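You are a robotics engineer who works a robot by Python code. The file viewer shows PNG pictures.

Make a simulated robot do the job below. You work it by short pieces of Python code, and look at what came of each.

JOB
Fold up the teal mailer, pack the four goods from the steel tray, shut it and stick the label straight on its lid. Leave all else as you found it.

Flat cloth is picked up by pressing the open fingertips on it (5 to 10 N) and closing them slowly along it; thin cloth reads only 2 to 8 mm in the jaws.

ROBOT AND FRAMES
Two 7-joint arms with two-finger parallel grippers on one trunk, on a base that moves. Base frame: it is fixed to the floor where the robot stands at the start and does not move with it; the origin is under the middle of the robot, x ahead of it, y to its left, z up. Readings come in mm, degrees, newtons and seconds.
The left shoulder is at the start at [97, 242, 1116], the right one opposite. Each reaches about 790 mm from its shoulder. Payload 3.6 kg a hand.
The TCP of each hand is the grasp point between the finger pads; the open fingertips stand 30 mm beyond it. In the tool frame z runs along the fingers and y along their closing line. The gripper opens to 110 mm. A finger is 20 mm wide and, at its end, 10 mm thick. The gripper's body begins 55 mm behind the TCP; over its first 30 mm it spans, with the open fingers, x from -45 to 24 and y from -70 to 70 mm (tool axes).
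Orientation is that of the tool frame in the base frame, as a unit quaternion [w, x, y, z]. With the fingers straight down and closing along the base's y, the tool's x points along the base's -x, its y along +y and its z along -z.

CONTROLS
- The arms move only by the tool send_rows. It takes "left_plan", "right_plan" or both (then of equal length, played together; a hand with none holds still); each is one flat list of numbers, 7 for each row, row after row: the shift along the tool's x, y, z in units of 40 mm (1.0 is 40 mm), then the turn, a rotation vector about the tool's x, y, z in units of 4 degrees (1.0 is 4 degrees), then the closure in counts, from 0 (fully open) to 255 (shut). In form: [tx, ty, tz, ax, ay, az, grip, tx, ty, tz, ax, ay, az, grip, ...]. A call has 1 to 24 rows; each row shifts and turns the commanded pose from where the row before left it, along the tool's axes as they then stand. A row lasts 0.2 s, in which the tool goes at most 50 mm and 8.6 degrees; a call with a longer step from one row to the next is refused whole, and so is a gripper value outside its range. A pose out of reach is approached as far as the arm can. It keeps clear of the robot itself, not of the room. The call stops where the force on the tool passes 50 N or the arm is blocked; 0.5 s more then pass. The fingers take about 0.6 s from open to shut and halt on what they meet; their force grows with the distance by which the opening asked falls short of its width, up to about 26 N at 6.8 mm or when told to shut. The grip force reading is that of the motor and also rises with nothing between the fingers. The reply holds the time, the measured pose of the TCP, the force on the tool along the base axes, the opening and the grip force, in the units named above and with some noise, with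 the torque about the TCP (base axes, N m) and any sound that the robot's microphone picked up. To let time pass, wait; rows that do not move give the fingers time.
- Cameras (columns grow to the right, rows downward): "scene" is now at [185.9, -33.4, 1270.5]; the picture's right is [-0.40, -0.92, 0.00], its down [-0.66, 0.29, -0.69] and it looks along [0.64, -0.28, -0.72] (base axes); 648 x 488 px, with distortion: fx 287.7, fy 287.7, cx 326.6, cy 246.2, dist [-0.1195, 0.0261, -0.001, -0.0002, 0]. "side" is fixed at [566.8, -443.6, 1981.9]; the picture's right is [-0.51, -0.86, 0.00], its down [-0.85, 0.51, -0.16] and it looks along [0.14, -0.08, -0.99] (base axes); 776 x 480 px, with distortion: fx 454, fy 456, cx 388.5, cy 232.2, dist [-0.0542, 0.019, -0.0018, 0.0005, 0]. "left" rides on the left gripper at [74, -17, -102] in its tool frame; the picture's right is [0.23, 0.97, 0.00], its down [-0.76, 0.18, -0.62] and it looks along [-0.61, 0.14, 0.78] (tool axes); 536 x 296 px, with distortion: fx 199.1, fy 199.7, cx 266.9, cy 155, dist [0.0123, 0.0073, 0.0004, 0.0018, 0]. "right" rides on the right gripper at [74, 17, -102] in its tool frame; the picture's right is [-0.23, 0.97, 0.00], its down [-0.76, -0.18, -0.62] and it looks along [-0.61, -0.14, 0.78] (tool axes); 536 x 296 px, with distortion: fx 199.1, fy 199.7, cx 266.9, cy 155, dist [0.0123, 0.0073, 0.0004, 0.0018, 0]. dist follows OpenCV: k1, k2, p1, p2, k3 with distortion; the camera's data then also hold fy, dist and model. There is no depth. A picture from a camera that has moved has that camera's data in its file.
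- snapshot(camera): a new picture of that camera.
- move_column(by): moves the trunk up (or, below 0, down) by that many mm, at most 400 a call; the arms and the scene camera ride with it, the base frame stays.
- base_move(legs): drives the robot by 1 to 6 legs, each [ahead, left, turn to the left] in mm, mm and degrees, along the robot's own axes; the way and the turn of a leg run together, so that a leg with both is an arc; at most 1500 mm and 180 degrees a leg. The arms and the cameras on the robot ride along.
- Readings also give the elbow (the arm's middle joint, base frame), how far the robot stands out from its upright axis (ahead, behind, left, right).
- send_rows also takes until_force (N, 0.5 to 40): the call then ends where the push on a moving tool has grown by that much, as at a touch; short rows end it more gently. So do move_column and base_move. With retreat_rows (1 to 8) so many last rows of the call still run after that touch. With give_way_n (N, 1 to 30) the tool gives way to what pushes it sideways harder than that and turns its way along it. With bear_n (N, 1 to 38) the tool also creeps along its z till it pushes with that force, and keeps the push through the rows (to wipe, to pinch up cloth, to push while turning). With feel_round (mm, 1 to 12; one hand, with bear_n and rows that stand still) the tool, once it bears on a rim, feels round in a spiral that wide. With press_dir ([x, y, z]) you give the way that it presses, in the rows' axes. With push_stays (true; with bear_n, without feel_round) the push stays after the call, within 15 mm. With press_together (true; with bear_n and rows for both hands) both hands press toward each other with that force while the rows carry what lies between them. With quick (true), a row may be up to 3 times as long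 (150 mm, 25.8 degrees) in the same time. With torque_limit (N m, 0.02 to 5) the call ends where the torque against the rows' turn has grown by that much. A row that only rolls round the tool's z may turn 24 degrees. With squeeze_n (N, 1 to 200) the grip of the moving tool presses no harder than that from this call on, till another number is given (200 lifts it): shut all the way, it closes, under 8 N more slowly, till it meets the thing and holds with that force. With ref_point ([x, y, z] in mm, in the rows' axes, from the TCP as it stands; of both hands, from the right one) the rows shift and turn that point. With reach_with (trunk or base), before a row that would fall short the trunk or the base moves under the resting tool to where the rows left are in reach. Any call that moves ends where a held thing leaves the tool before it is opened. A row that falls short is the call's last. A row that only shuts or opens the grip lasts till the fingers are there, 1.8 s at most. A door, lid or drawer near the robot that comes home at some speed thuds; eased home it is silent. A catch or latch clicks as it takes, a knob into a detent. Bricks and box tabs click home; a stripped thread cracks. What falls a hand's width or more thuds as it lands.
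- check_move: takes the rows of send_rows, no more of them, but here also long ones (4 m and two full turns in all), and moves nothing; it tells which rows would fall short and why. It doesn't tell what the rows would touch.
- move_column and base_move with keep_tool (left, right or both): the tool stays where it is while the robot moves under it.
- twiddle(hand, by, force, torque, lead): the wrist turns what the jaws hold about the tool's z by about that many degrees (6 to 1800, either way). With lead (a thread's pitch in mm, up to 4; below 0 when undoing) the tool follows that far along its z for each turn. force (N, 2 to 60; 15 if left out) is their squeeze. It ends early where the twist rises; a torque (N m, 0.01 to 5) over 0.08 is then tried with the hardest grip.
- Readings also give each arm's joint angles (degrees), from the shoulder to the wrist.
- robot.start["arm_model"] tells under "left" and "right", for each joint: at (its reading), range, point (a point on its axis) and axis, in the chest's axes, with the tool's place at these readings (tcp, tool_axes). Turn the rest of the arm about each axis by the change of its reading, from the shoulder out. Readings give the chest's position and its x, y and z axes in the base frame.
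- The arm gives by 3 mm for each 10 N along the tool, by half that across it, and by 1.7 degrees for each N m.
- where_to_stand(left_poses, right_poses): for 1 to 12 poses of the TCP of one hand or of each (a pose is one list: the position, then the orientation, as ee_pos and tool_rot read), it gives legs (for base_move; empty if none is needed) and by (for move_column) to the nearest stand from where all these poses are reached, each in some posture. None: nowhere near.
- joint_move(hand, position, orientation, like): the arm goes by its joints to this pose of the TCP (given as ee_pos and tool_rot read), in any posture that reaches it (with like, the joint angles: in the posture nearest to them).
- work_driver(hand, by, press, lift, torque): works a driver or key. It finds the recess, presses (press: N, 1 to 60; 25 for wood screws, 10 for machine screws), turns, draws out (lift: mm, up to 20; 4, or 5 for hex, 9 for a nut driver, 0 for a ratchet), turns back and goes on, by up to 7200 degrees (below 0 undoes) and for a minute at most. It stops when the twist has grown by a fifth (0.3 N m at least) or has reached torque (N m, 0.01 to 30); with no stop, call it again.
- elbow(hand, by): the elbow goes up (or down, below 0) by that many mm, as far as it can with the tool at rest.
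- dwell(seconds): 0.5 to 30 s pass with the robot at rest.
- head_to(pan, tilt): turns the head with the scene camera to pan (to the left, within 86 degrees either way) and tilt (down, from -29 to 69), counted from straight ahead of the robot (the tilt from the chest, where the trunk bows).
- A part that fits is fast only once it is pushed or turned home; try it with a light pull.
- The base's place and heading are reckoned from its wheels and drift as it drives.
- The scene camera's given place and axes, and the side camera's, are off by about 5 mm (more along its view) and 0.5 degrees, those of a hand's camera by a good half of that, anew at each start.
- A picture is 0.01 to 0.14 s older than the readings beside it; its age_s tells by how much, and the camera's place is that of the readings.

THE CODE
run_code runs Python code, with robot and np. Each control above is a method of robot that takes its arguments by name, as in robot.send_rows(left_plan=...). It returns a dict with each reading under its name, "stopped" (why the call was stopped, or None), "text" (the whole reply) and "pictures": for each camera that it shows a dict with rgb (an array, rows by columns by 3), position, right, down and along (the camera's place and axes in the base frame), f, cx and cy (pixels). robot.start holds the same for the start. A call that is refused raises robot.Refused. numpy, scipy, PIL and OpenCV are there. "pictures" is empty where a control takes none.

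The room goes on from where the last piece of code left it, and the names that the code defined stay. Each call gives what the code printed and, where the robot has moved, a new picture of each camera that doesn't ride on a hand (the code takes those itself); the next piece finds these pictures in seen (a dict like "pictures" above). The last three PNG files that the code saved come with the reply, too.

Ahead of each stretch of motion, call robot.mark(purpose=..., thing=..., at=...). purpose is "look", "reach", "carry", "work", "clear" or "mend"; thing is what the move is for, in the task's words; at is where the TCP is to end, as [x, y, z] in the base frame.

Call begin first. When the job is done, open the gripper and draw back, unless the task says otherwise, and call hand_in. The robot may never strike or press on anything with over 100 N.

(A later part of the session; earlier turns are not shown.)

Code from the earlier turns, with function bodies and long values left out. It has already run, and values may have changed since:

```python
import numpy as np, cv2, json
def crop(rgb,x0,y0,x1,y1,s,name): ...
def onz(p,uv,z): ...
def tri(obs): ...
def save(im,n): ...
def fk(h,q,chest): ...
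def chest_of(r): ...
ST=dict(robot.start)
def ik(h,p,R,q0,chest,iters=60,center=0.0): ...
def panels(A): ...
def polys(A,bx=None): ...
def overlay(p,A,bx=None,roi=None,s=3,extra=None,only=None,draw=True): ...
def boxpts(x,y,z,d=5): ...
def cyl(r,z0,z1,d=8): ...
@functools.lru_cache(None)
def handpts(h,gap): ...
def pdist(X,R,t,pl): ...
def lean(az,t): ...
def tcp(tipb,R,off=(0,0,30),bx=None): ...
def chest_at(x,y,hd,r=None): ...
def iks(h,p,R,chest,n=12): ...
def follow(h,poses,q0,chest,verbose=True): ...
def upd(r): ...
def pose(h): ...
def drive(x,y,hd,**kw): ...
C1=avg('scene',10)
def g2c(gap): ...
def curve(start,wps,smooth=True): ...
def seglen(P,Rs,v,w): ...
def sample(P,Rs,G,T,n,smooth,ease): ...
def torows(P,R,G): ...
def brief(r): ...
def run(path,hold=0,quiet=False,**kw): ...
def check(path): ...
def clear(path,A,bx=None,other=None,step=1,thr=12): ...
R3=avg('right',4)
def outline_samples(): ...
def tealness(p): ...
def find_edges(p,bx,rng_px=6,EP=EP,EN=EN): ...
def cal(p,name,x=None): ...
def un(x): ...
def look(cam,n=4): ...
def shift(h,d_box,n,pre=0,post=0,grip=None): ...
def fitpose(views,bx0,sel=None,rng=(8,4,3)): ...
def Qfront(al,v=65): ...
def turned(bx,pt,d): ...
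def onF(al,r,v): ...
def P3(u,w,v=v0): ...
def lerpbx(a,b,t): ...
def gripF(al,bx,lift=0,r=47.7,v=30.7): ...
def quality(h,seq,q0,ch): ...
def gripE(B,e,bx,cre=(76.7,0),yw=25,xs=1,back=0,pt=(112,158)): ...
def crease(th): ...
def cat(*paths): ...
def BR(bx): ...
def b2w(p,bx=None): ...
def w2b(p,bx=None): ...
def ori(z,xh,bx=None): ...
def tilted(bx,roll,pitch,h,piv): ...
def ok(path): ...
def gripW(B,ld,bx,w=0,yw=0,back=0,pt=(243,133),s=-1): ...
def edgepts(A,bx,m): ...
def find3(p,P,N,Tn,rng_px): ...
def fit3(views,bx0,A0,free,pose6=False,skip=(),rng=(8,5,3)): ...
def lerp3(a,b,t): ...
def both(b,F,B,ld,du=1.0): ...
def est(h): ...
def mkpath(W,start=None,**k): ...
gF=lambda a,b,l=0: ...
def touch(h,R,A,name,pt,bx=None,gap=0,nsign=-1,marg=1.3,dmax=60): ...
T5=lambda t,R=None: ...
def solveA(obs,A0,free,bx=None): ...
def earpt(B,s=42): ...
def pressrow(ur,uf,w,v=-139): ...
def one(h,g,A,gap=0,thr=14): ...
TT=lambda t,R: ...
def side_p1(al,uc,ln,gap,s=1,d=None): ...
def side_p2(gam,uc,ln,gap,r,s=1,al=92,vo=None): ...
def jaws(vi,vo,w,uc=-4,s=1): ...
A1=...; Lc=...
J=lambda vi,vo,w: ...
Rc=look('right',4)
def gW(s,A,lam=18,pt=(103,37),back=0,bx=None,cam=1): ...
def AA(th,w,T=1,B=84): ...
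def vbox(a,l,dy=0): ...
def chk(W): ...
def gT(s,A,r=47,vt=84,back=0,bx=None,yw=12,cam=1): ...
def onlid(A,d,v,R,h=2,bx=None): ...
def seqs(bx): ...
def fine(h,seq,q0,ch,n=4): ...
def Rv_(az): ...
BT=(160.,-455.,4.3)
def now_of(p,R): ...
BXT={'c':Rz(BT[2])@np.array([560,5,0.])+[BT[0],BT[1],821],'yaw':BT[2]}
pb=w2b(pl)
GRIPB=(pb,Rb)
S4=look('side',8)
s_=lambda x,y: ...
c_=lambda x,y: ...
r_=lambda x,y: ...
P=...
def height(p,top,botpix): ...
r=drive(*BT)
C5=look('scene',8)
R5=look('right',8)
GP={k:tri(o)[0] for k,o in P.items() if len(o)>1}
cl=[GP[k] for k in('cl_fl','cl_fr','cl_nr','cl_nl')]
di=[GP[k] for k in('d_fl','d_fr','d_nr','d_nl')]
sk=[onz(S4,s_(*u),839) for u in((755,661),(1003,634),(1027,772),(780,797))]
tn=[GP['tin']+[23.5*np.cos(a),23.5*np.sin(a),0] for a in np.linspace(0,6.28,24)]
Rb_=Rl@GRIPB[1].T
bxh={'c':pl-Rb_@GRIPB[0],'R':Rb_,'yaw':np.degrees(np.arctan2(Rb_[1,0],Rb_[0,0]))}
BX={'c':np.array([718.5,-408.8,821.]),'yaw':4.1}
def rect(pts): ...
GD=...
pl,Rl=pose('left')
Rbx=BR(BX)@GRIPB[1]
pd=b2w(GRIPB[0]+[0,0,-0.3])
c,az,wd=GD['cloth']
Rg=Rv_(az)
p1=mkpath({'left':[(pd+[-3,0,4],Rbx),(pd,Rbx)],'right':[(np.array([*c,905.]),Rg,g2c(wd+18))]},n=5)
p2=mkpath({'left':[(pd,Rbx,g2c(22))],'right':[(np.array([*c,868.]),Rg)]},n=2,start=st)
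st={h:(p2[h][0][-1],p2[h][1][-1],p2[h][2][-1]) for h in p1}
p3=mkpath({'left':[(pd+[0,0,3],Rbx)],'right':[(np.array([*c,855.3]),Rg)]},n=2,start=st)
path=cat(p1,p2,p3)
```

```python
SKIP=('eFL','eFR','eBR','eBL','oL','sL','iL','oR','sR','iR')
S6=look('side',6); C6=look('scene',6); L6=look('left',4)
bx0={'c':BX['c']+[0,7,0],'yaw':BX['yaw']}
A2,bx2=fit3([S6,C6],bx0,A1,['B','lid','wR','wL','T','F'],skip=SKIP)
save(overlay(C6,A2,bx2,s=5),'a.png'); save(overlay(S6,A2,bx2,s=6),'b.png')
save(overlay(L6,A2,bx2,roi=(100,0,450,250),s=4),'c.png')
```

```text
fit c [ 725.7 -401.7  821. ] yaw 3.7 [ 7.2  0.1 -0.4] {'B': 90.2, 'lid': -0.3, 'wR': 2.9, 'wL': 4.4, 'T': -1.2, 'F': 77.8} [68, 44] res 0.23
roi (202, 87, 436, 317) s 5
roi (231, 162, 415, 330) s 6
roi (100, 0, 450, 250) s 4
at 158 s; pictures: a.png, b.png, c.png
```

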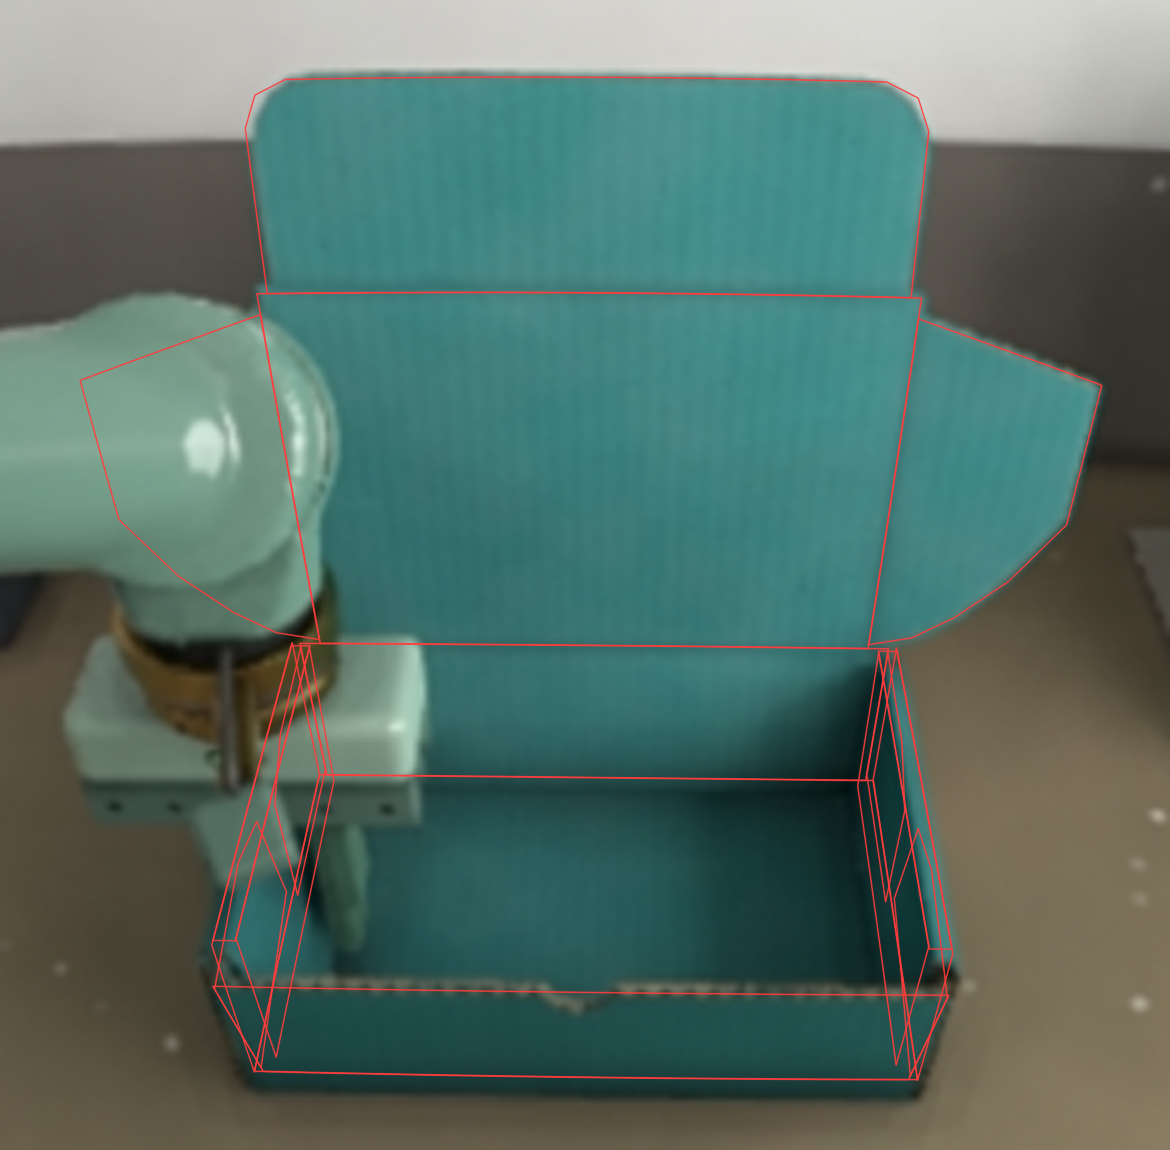

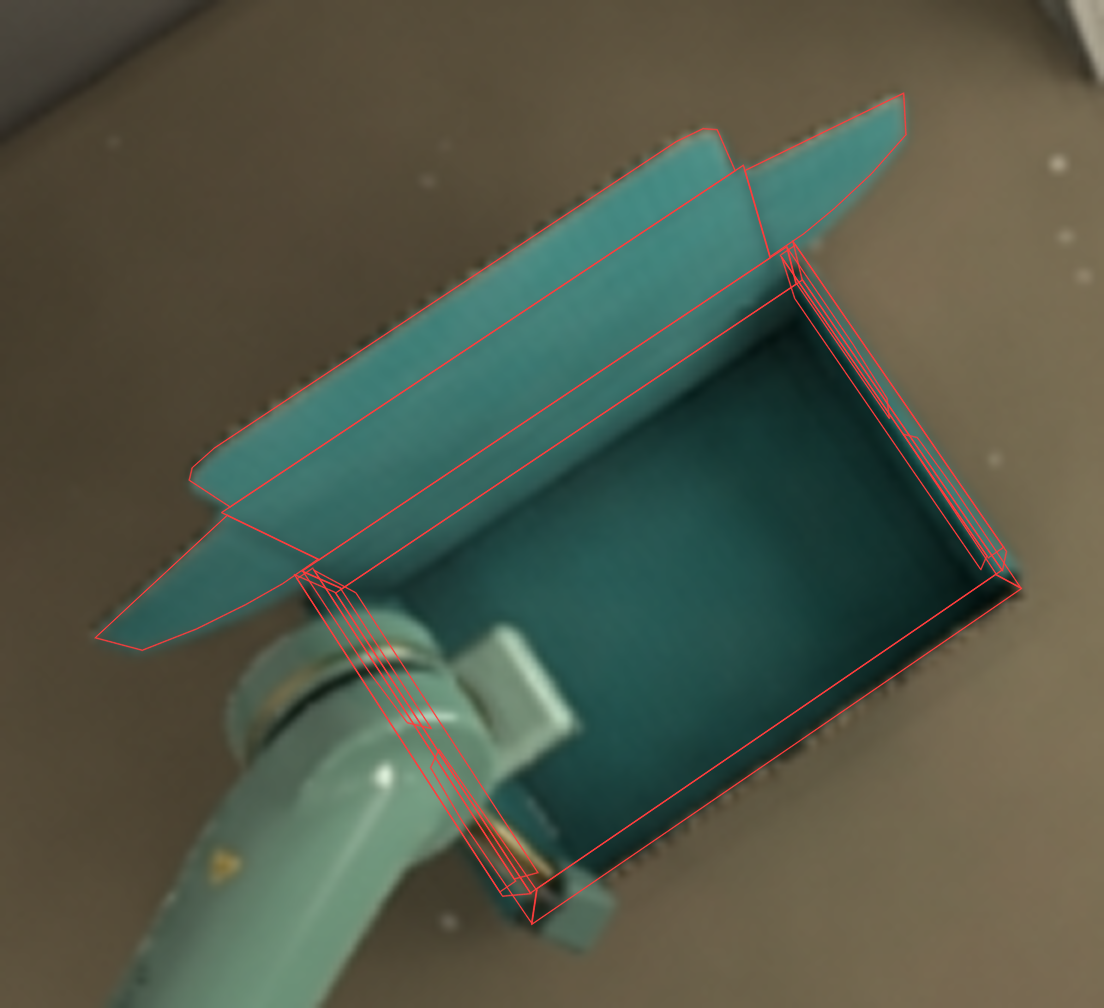

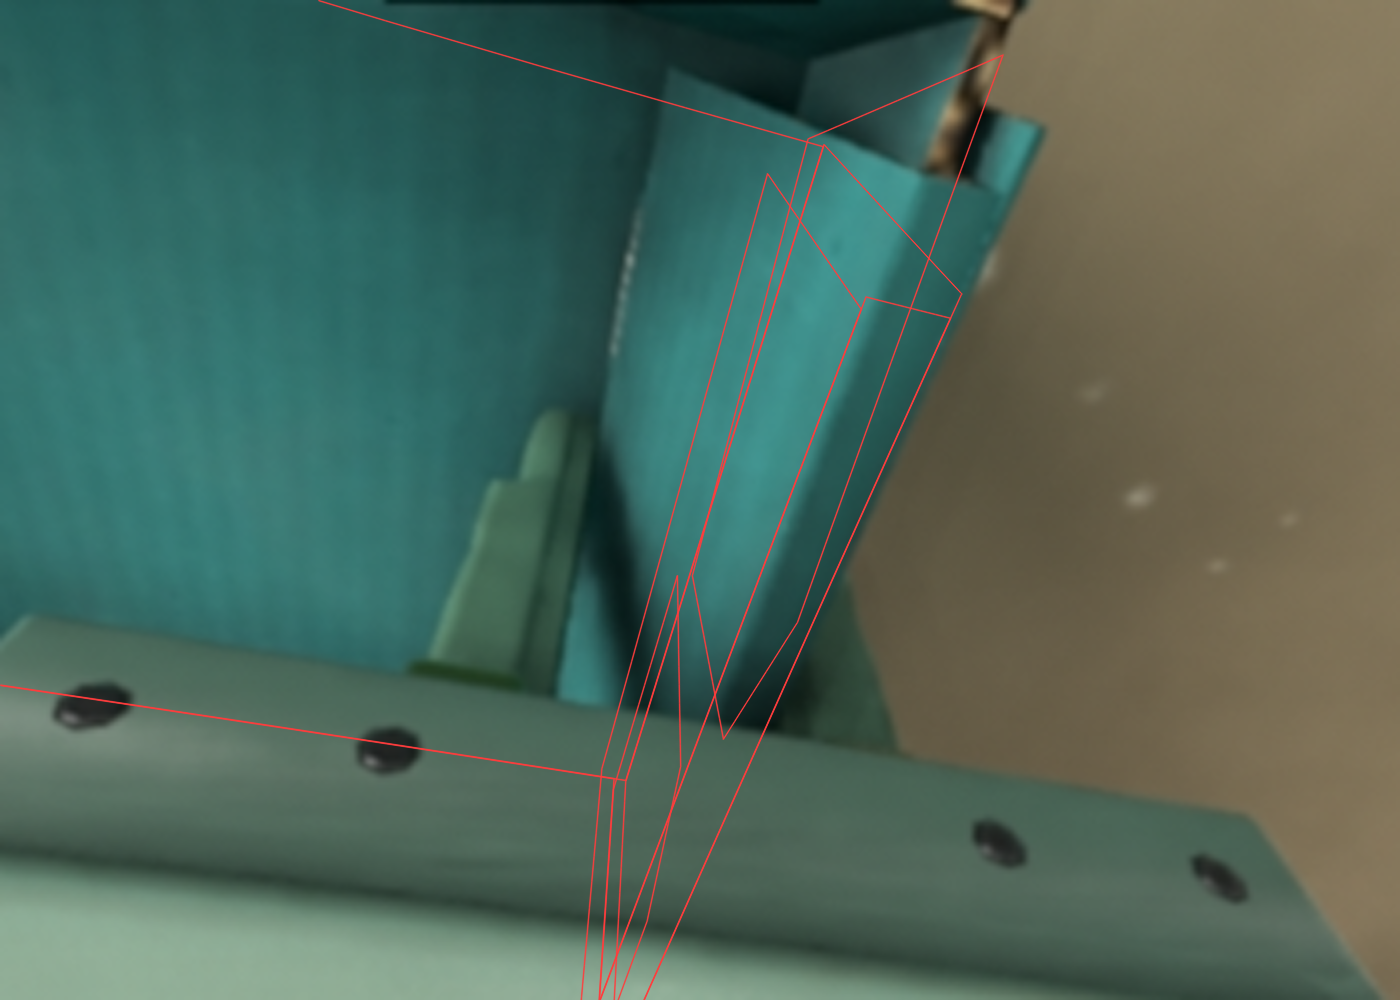

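```python
L6=look('left',12)
save(cv2.resize(L6['rgb'],None,fx=3,fy=3,interpolation=cv2.INTER_CUBIC),'a.png')
crop(L6['rgb'],215,0,335,130,10,'b.png')
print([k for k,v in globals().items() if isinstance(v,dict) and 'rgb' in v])
print(ST['left_finger_gap'],ST['left_finger_force'],ST['left_force'],ST['left_wrist_torque'])
print(r['text'][-600:])
```

```text
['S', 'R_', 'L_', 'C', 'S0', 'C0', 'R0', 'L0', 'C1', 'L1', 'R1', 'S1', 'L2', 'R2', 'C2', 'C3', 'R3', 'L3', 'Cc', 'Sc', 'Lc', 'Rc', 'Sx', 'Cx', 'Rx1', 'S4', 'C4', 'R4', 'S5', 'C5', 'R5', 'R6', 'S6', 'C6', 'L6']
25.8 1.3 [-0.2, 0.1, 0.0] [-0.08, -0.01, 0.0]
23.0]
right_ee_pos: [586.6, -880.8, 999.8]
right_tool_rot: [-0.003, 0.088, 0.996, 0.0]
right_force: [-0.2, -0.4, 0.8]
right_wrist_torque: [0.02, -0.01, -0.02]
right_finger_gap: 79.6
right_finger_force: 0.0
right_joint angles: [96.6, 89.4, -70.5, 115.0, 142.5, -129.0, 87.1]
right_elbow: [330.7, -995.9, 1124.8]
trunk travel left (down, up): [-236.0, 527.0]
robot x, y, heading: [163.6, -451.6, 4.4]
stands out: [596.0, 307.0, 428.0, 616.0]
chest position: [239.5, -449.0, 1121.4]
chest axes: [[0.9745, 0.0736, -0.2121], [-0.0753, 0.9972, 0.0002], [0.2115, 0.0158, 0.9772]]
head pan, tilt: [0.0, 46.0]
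at 158 s; pictures: a.png, b.png
```

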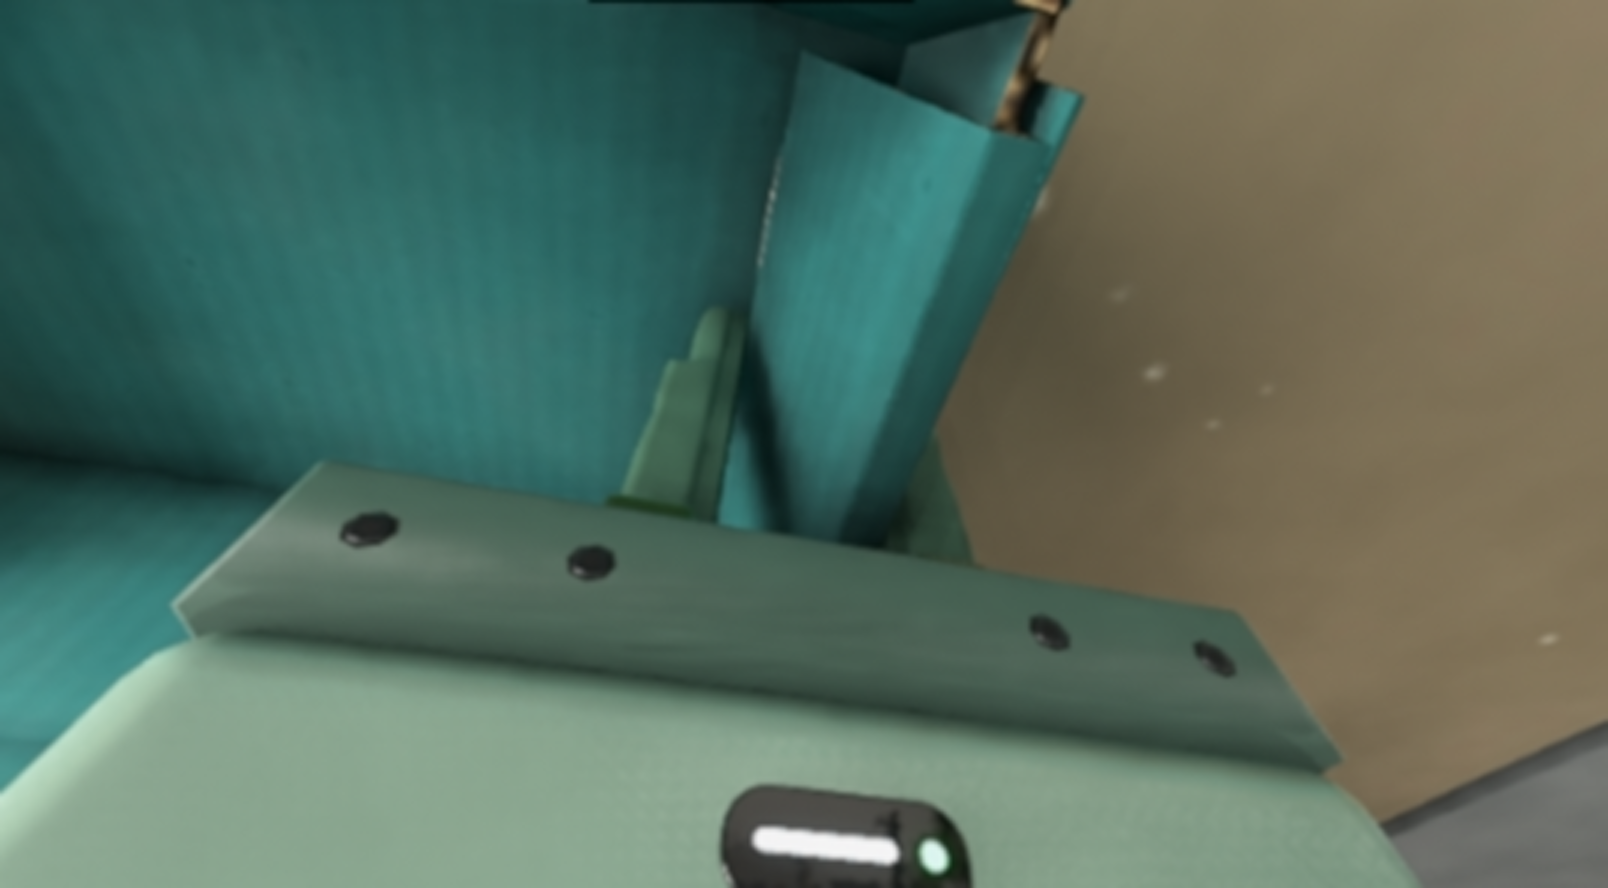

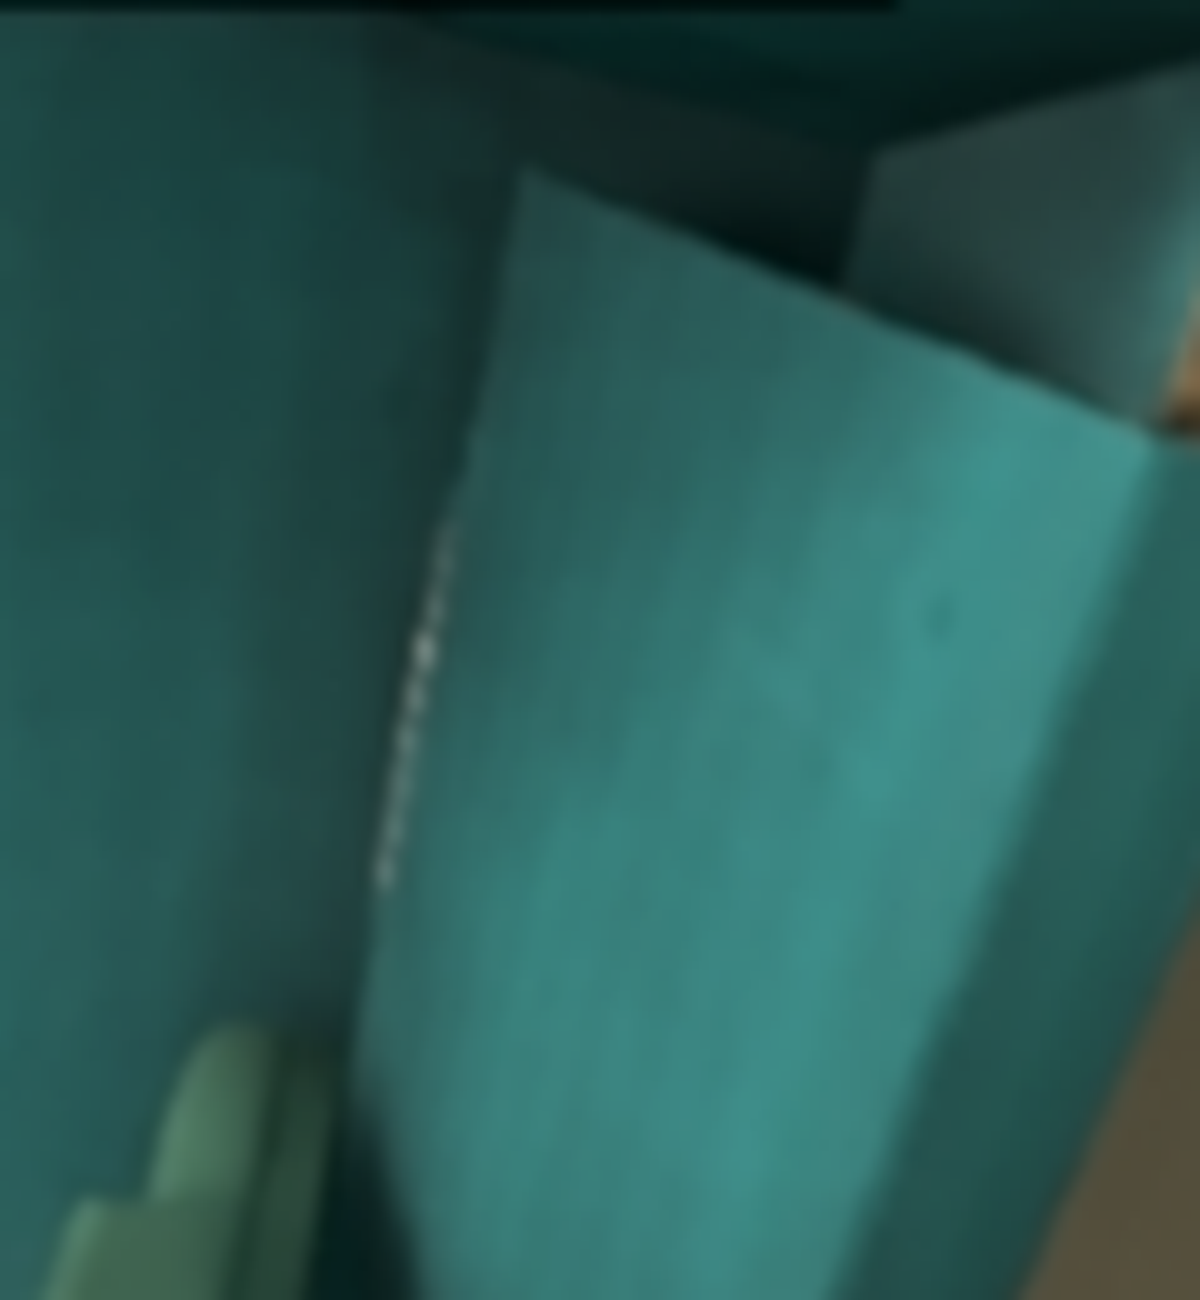

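```python
def grid(names,s=1.5,cols=2):
    ims=[cv2.resize(globals()[n]['rgb'],(804,444),interpolation=cv2.INTER_CUBIC).copy() for n in names]
    for im,n in zip(ims,names): cv2.putText(im,n,(10,30),0,1,(255,255,0),2)
    while len(ims)%cols: ims.append(np.zeros_like(ims[0]))
    return np.vstack([np.hstack(ims[i:i+cols]) for i in range(0,len(ims),cols)])
save(grid(['L1','R1','L2','R2','L3','R3']),'a.png'); save(grid(['Lc','Rc','Rx1','L_','R_','L0']),'b.png')
save(cv2.resize(C1['rgb'],None,fx=2.5,fy=2.5,interpolation=cv2.INTER_CUBIC),'c.png')
```

```text
at 158 s; pictures: a.png, b.png, c.png
```

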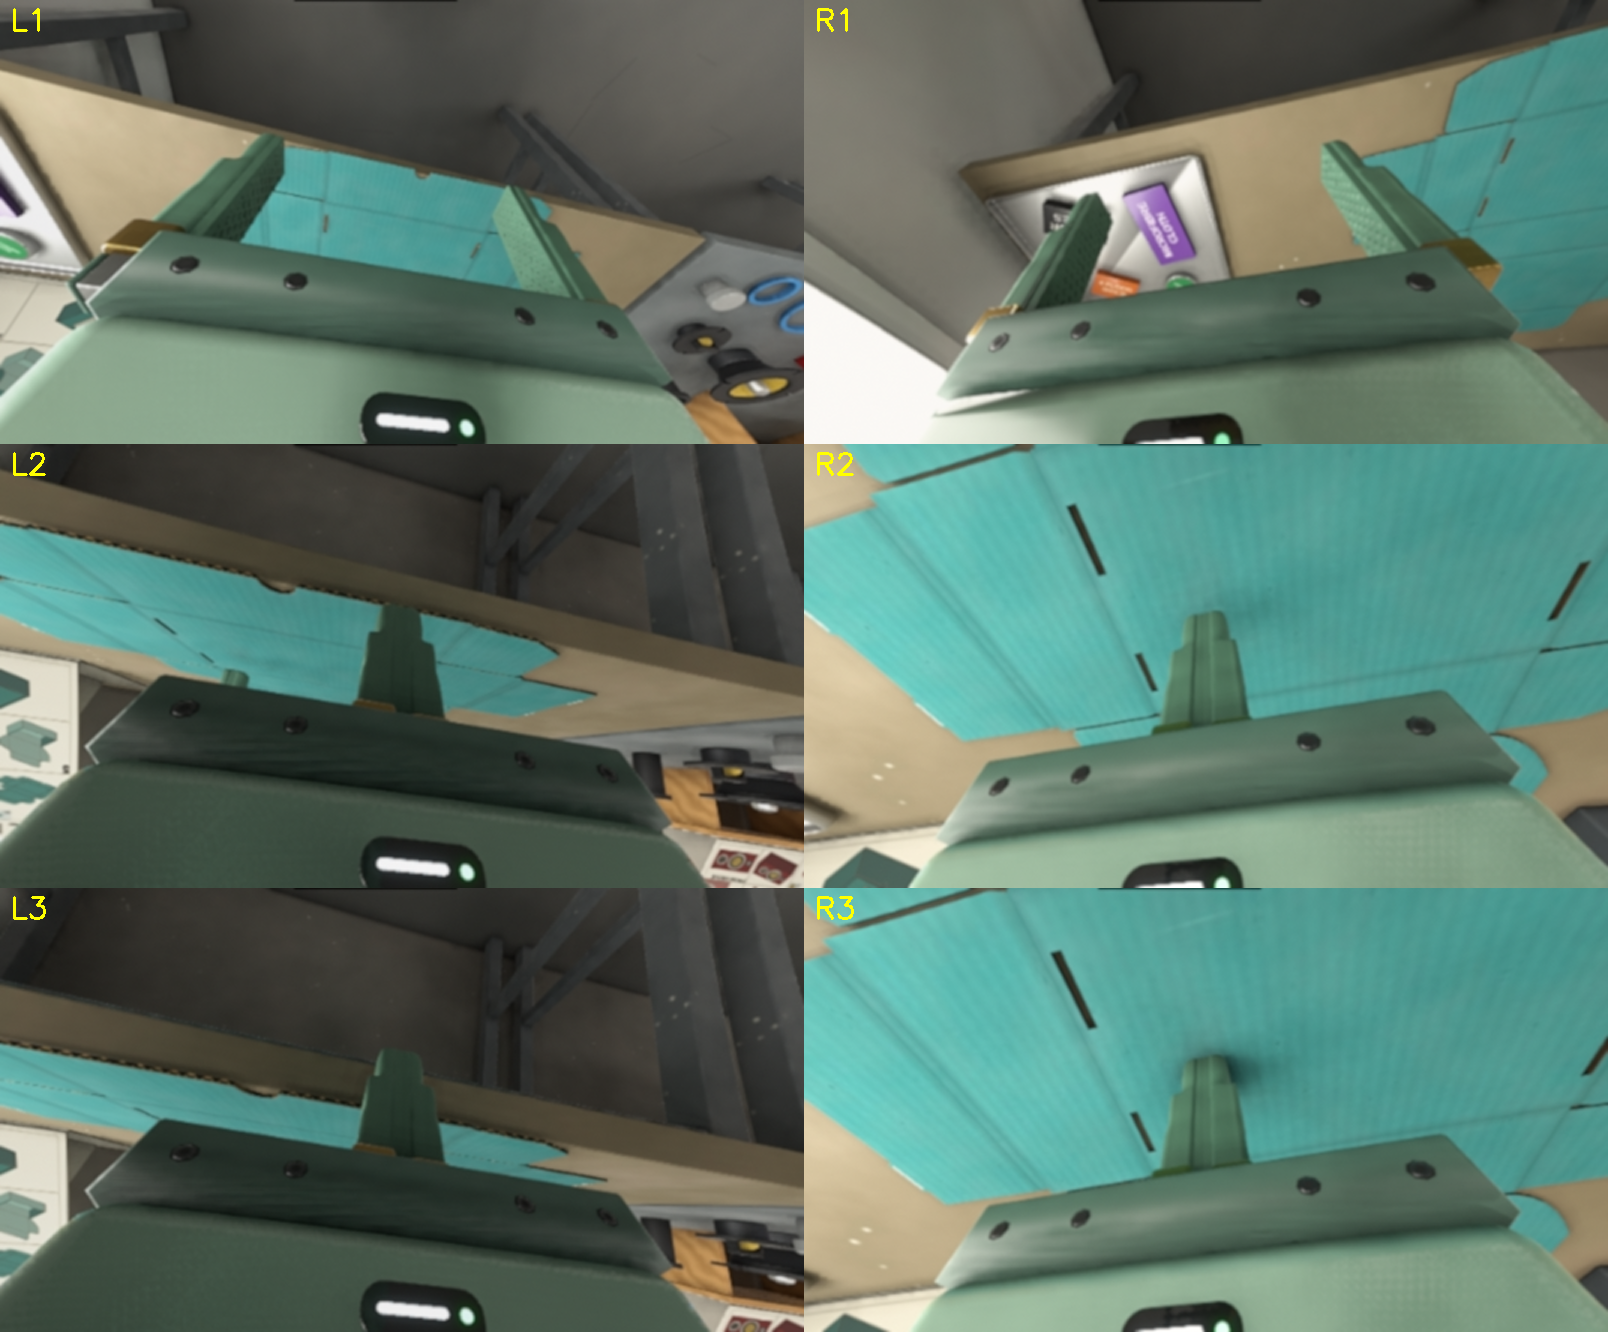

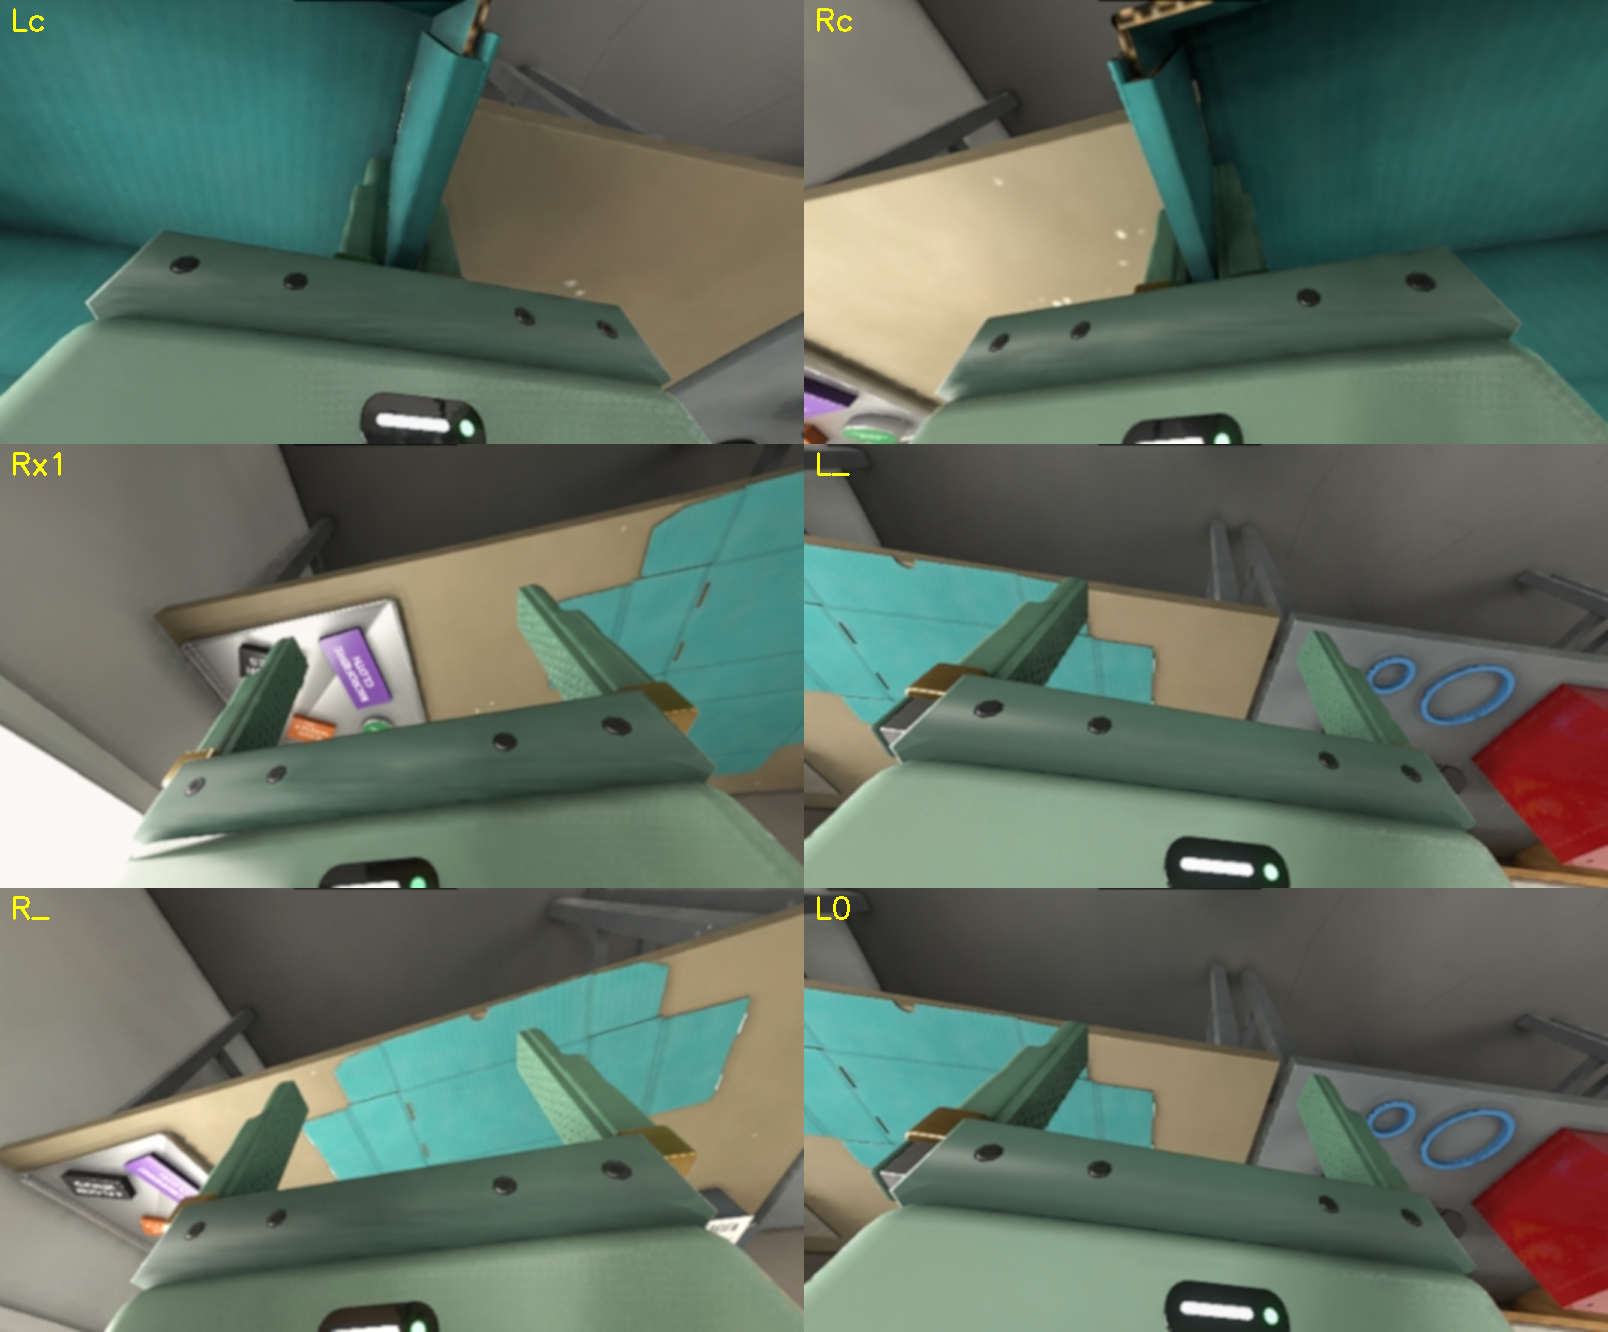

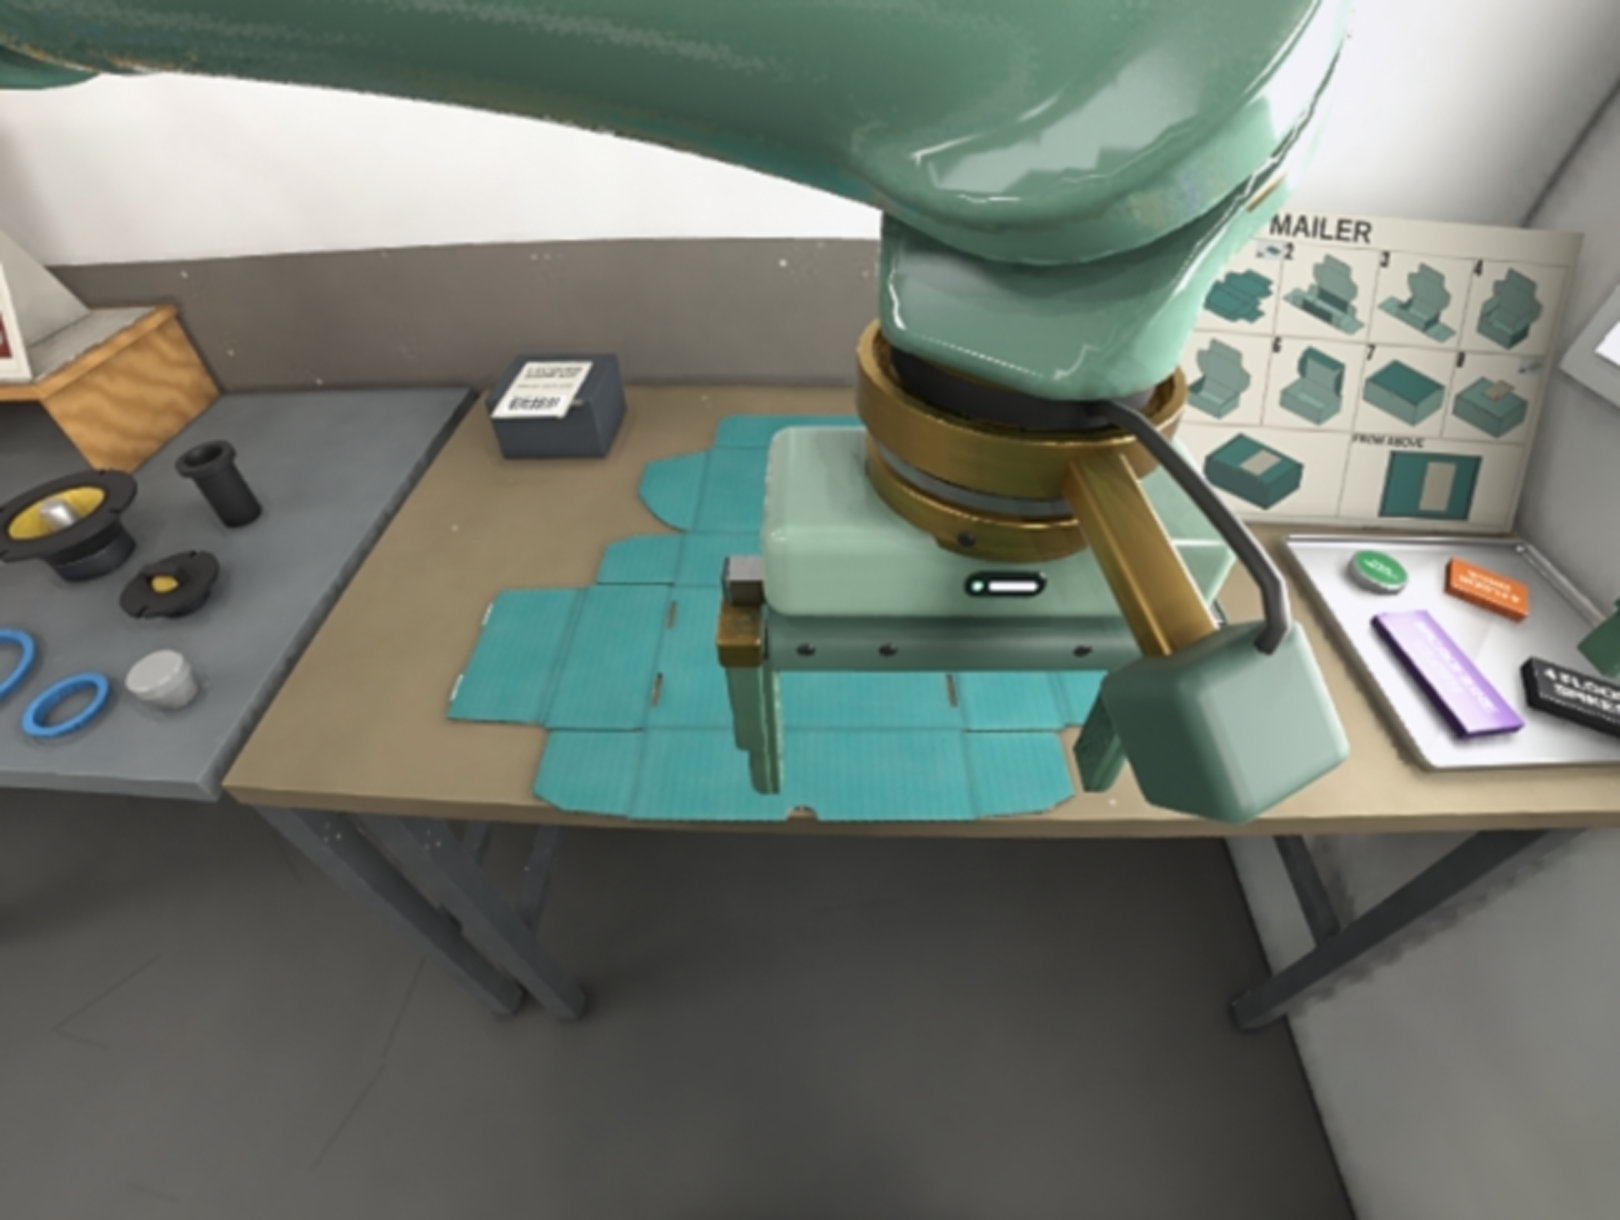

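```python
print([k for k in ST.keys()])
def z(p,x0,y0,x1,y1,s,g=1.):
    im=cv2.resize(p['rgb'][y0:y1,x0:x1],None,fx=s,fy=s,interpolation=cv2.INTER_LANCZOS4).astype(float)/255
    return (np.clip(im,0,1)**g*255).astype(np.uint8)
save(np.hstack([z(Lc,245,0,345,125,8,.7),z(L6,235,0,365,125,8,.7)]),'a.png')
save(z(Rc,190,0,300,125,10,.55),'b.png')
save(z(R3,0,0,260,215,6),'c.png')
for p in(Lc,Rc,L6): print(p['position'],p['along'])
```

```text
['stopped', 'text', 'clock', 'left_ee_pos', 'left_tool_rot', 'left_force', 'left_wrist_torque', 'left_finger_gap', 'left_finger_force', 'left_joint angles', 'left_elbow', 'right_ee_pos', 'right_tool_rot', 'right_force', 'right_wrist_torque', 'right_finger_gap', 'right_finger_force', 'right_joint angles', 'right_elbow', 'trunk travel left (down, up)', 'robot x, y, heading', 'stands out', 'chest position', 'chest axes', 'head pan, tilt', 'pictures', 'arm_model', "left joints allow a turn about the tool's z of", "right joints allow a turn about the tool's z of", 'stopped in row 3 (right hand)', 'left_mean force', 'right_mean force', 'right_still pressing with', 'left hand out of reach, approached as far as the arm can']
[ 417.5 -257.1  961.4] [ 0.6  0.2 -0.8]
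[ 429.1 -458.4  961.2] [ 0.6 -0.1 -0.8]
[ 628.8 -314.8  963.5] [ 0.6  0.2 -0.8]
at 158 s; pictures: a.png, b.png, c.png
```

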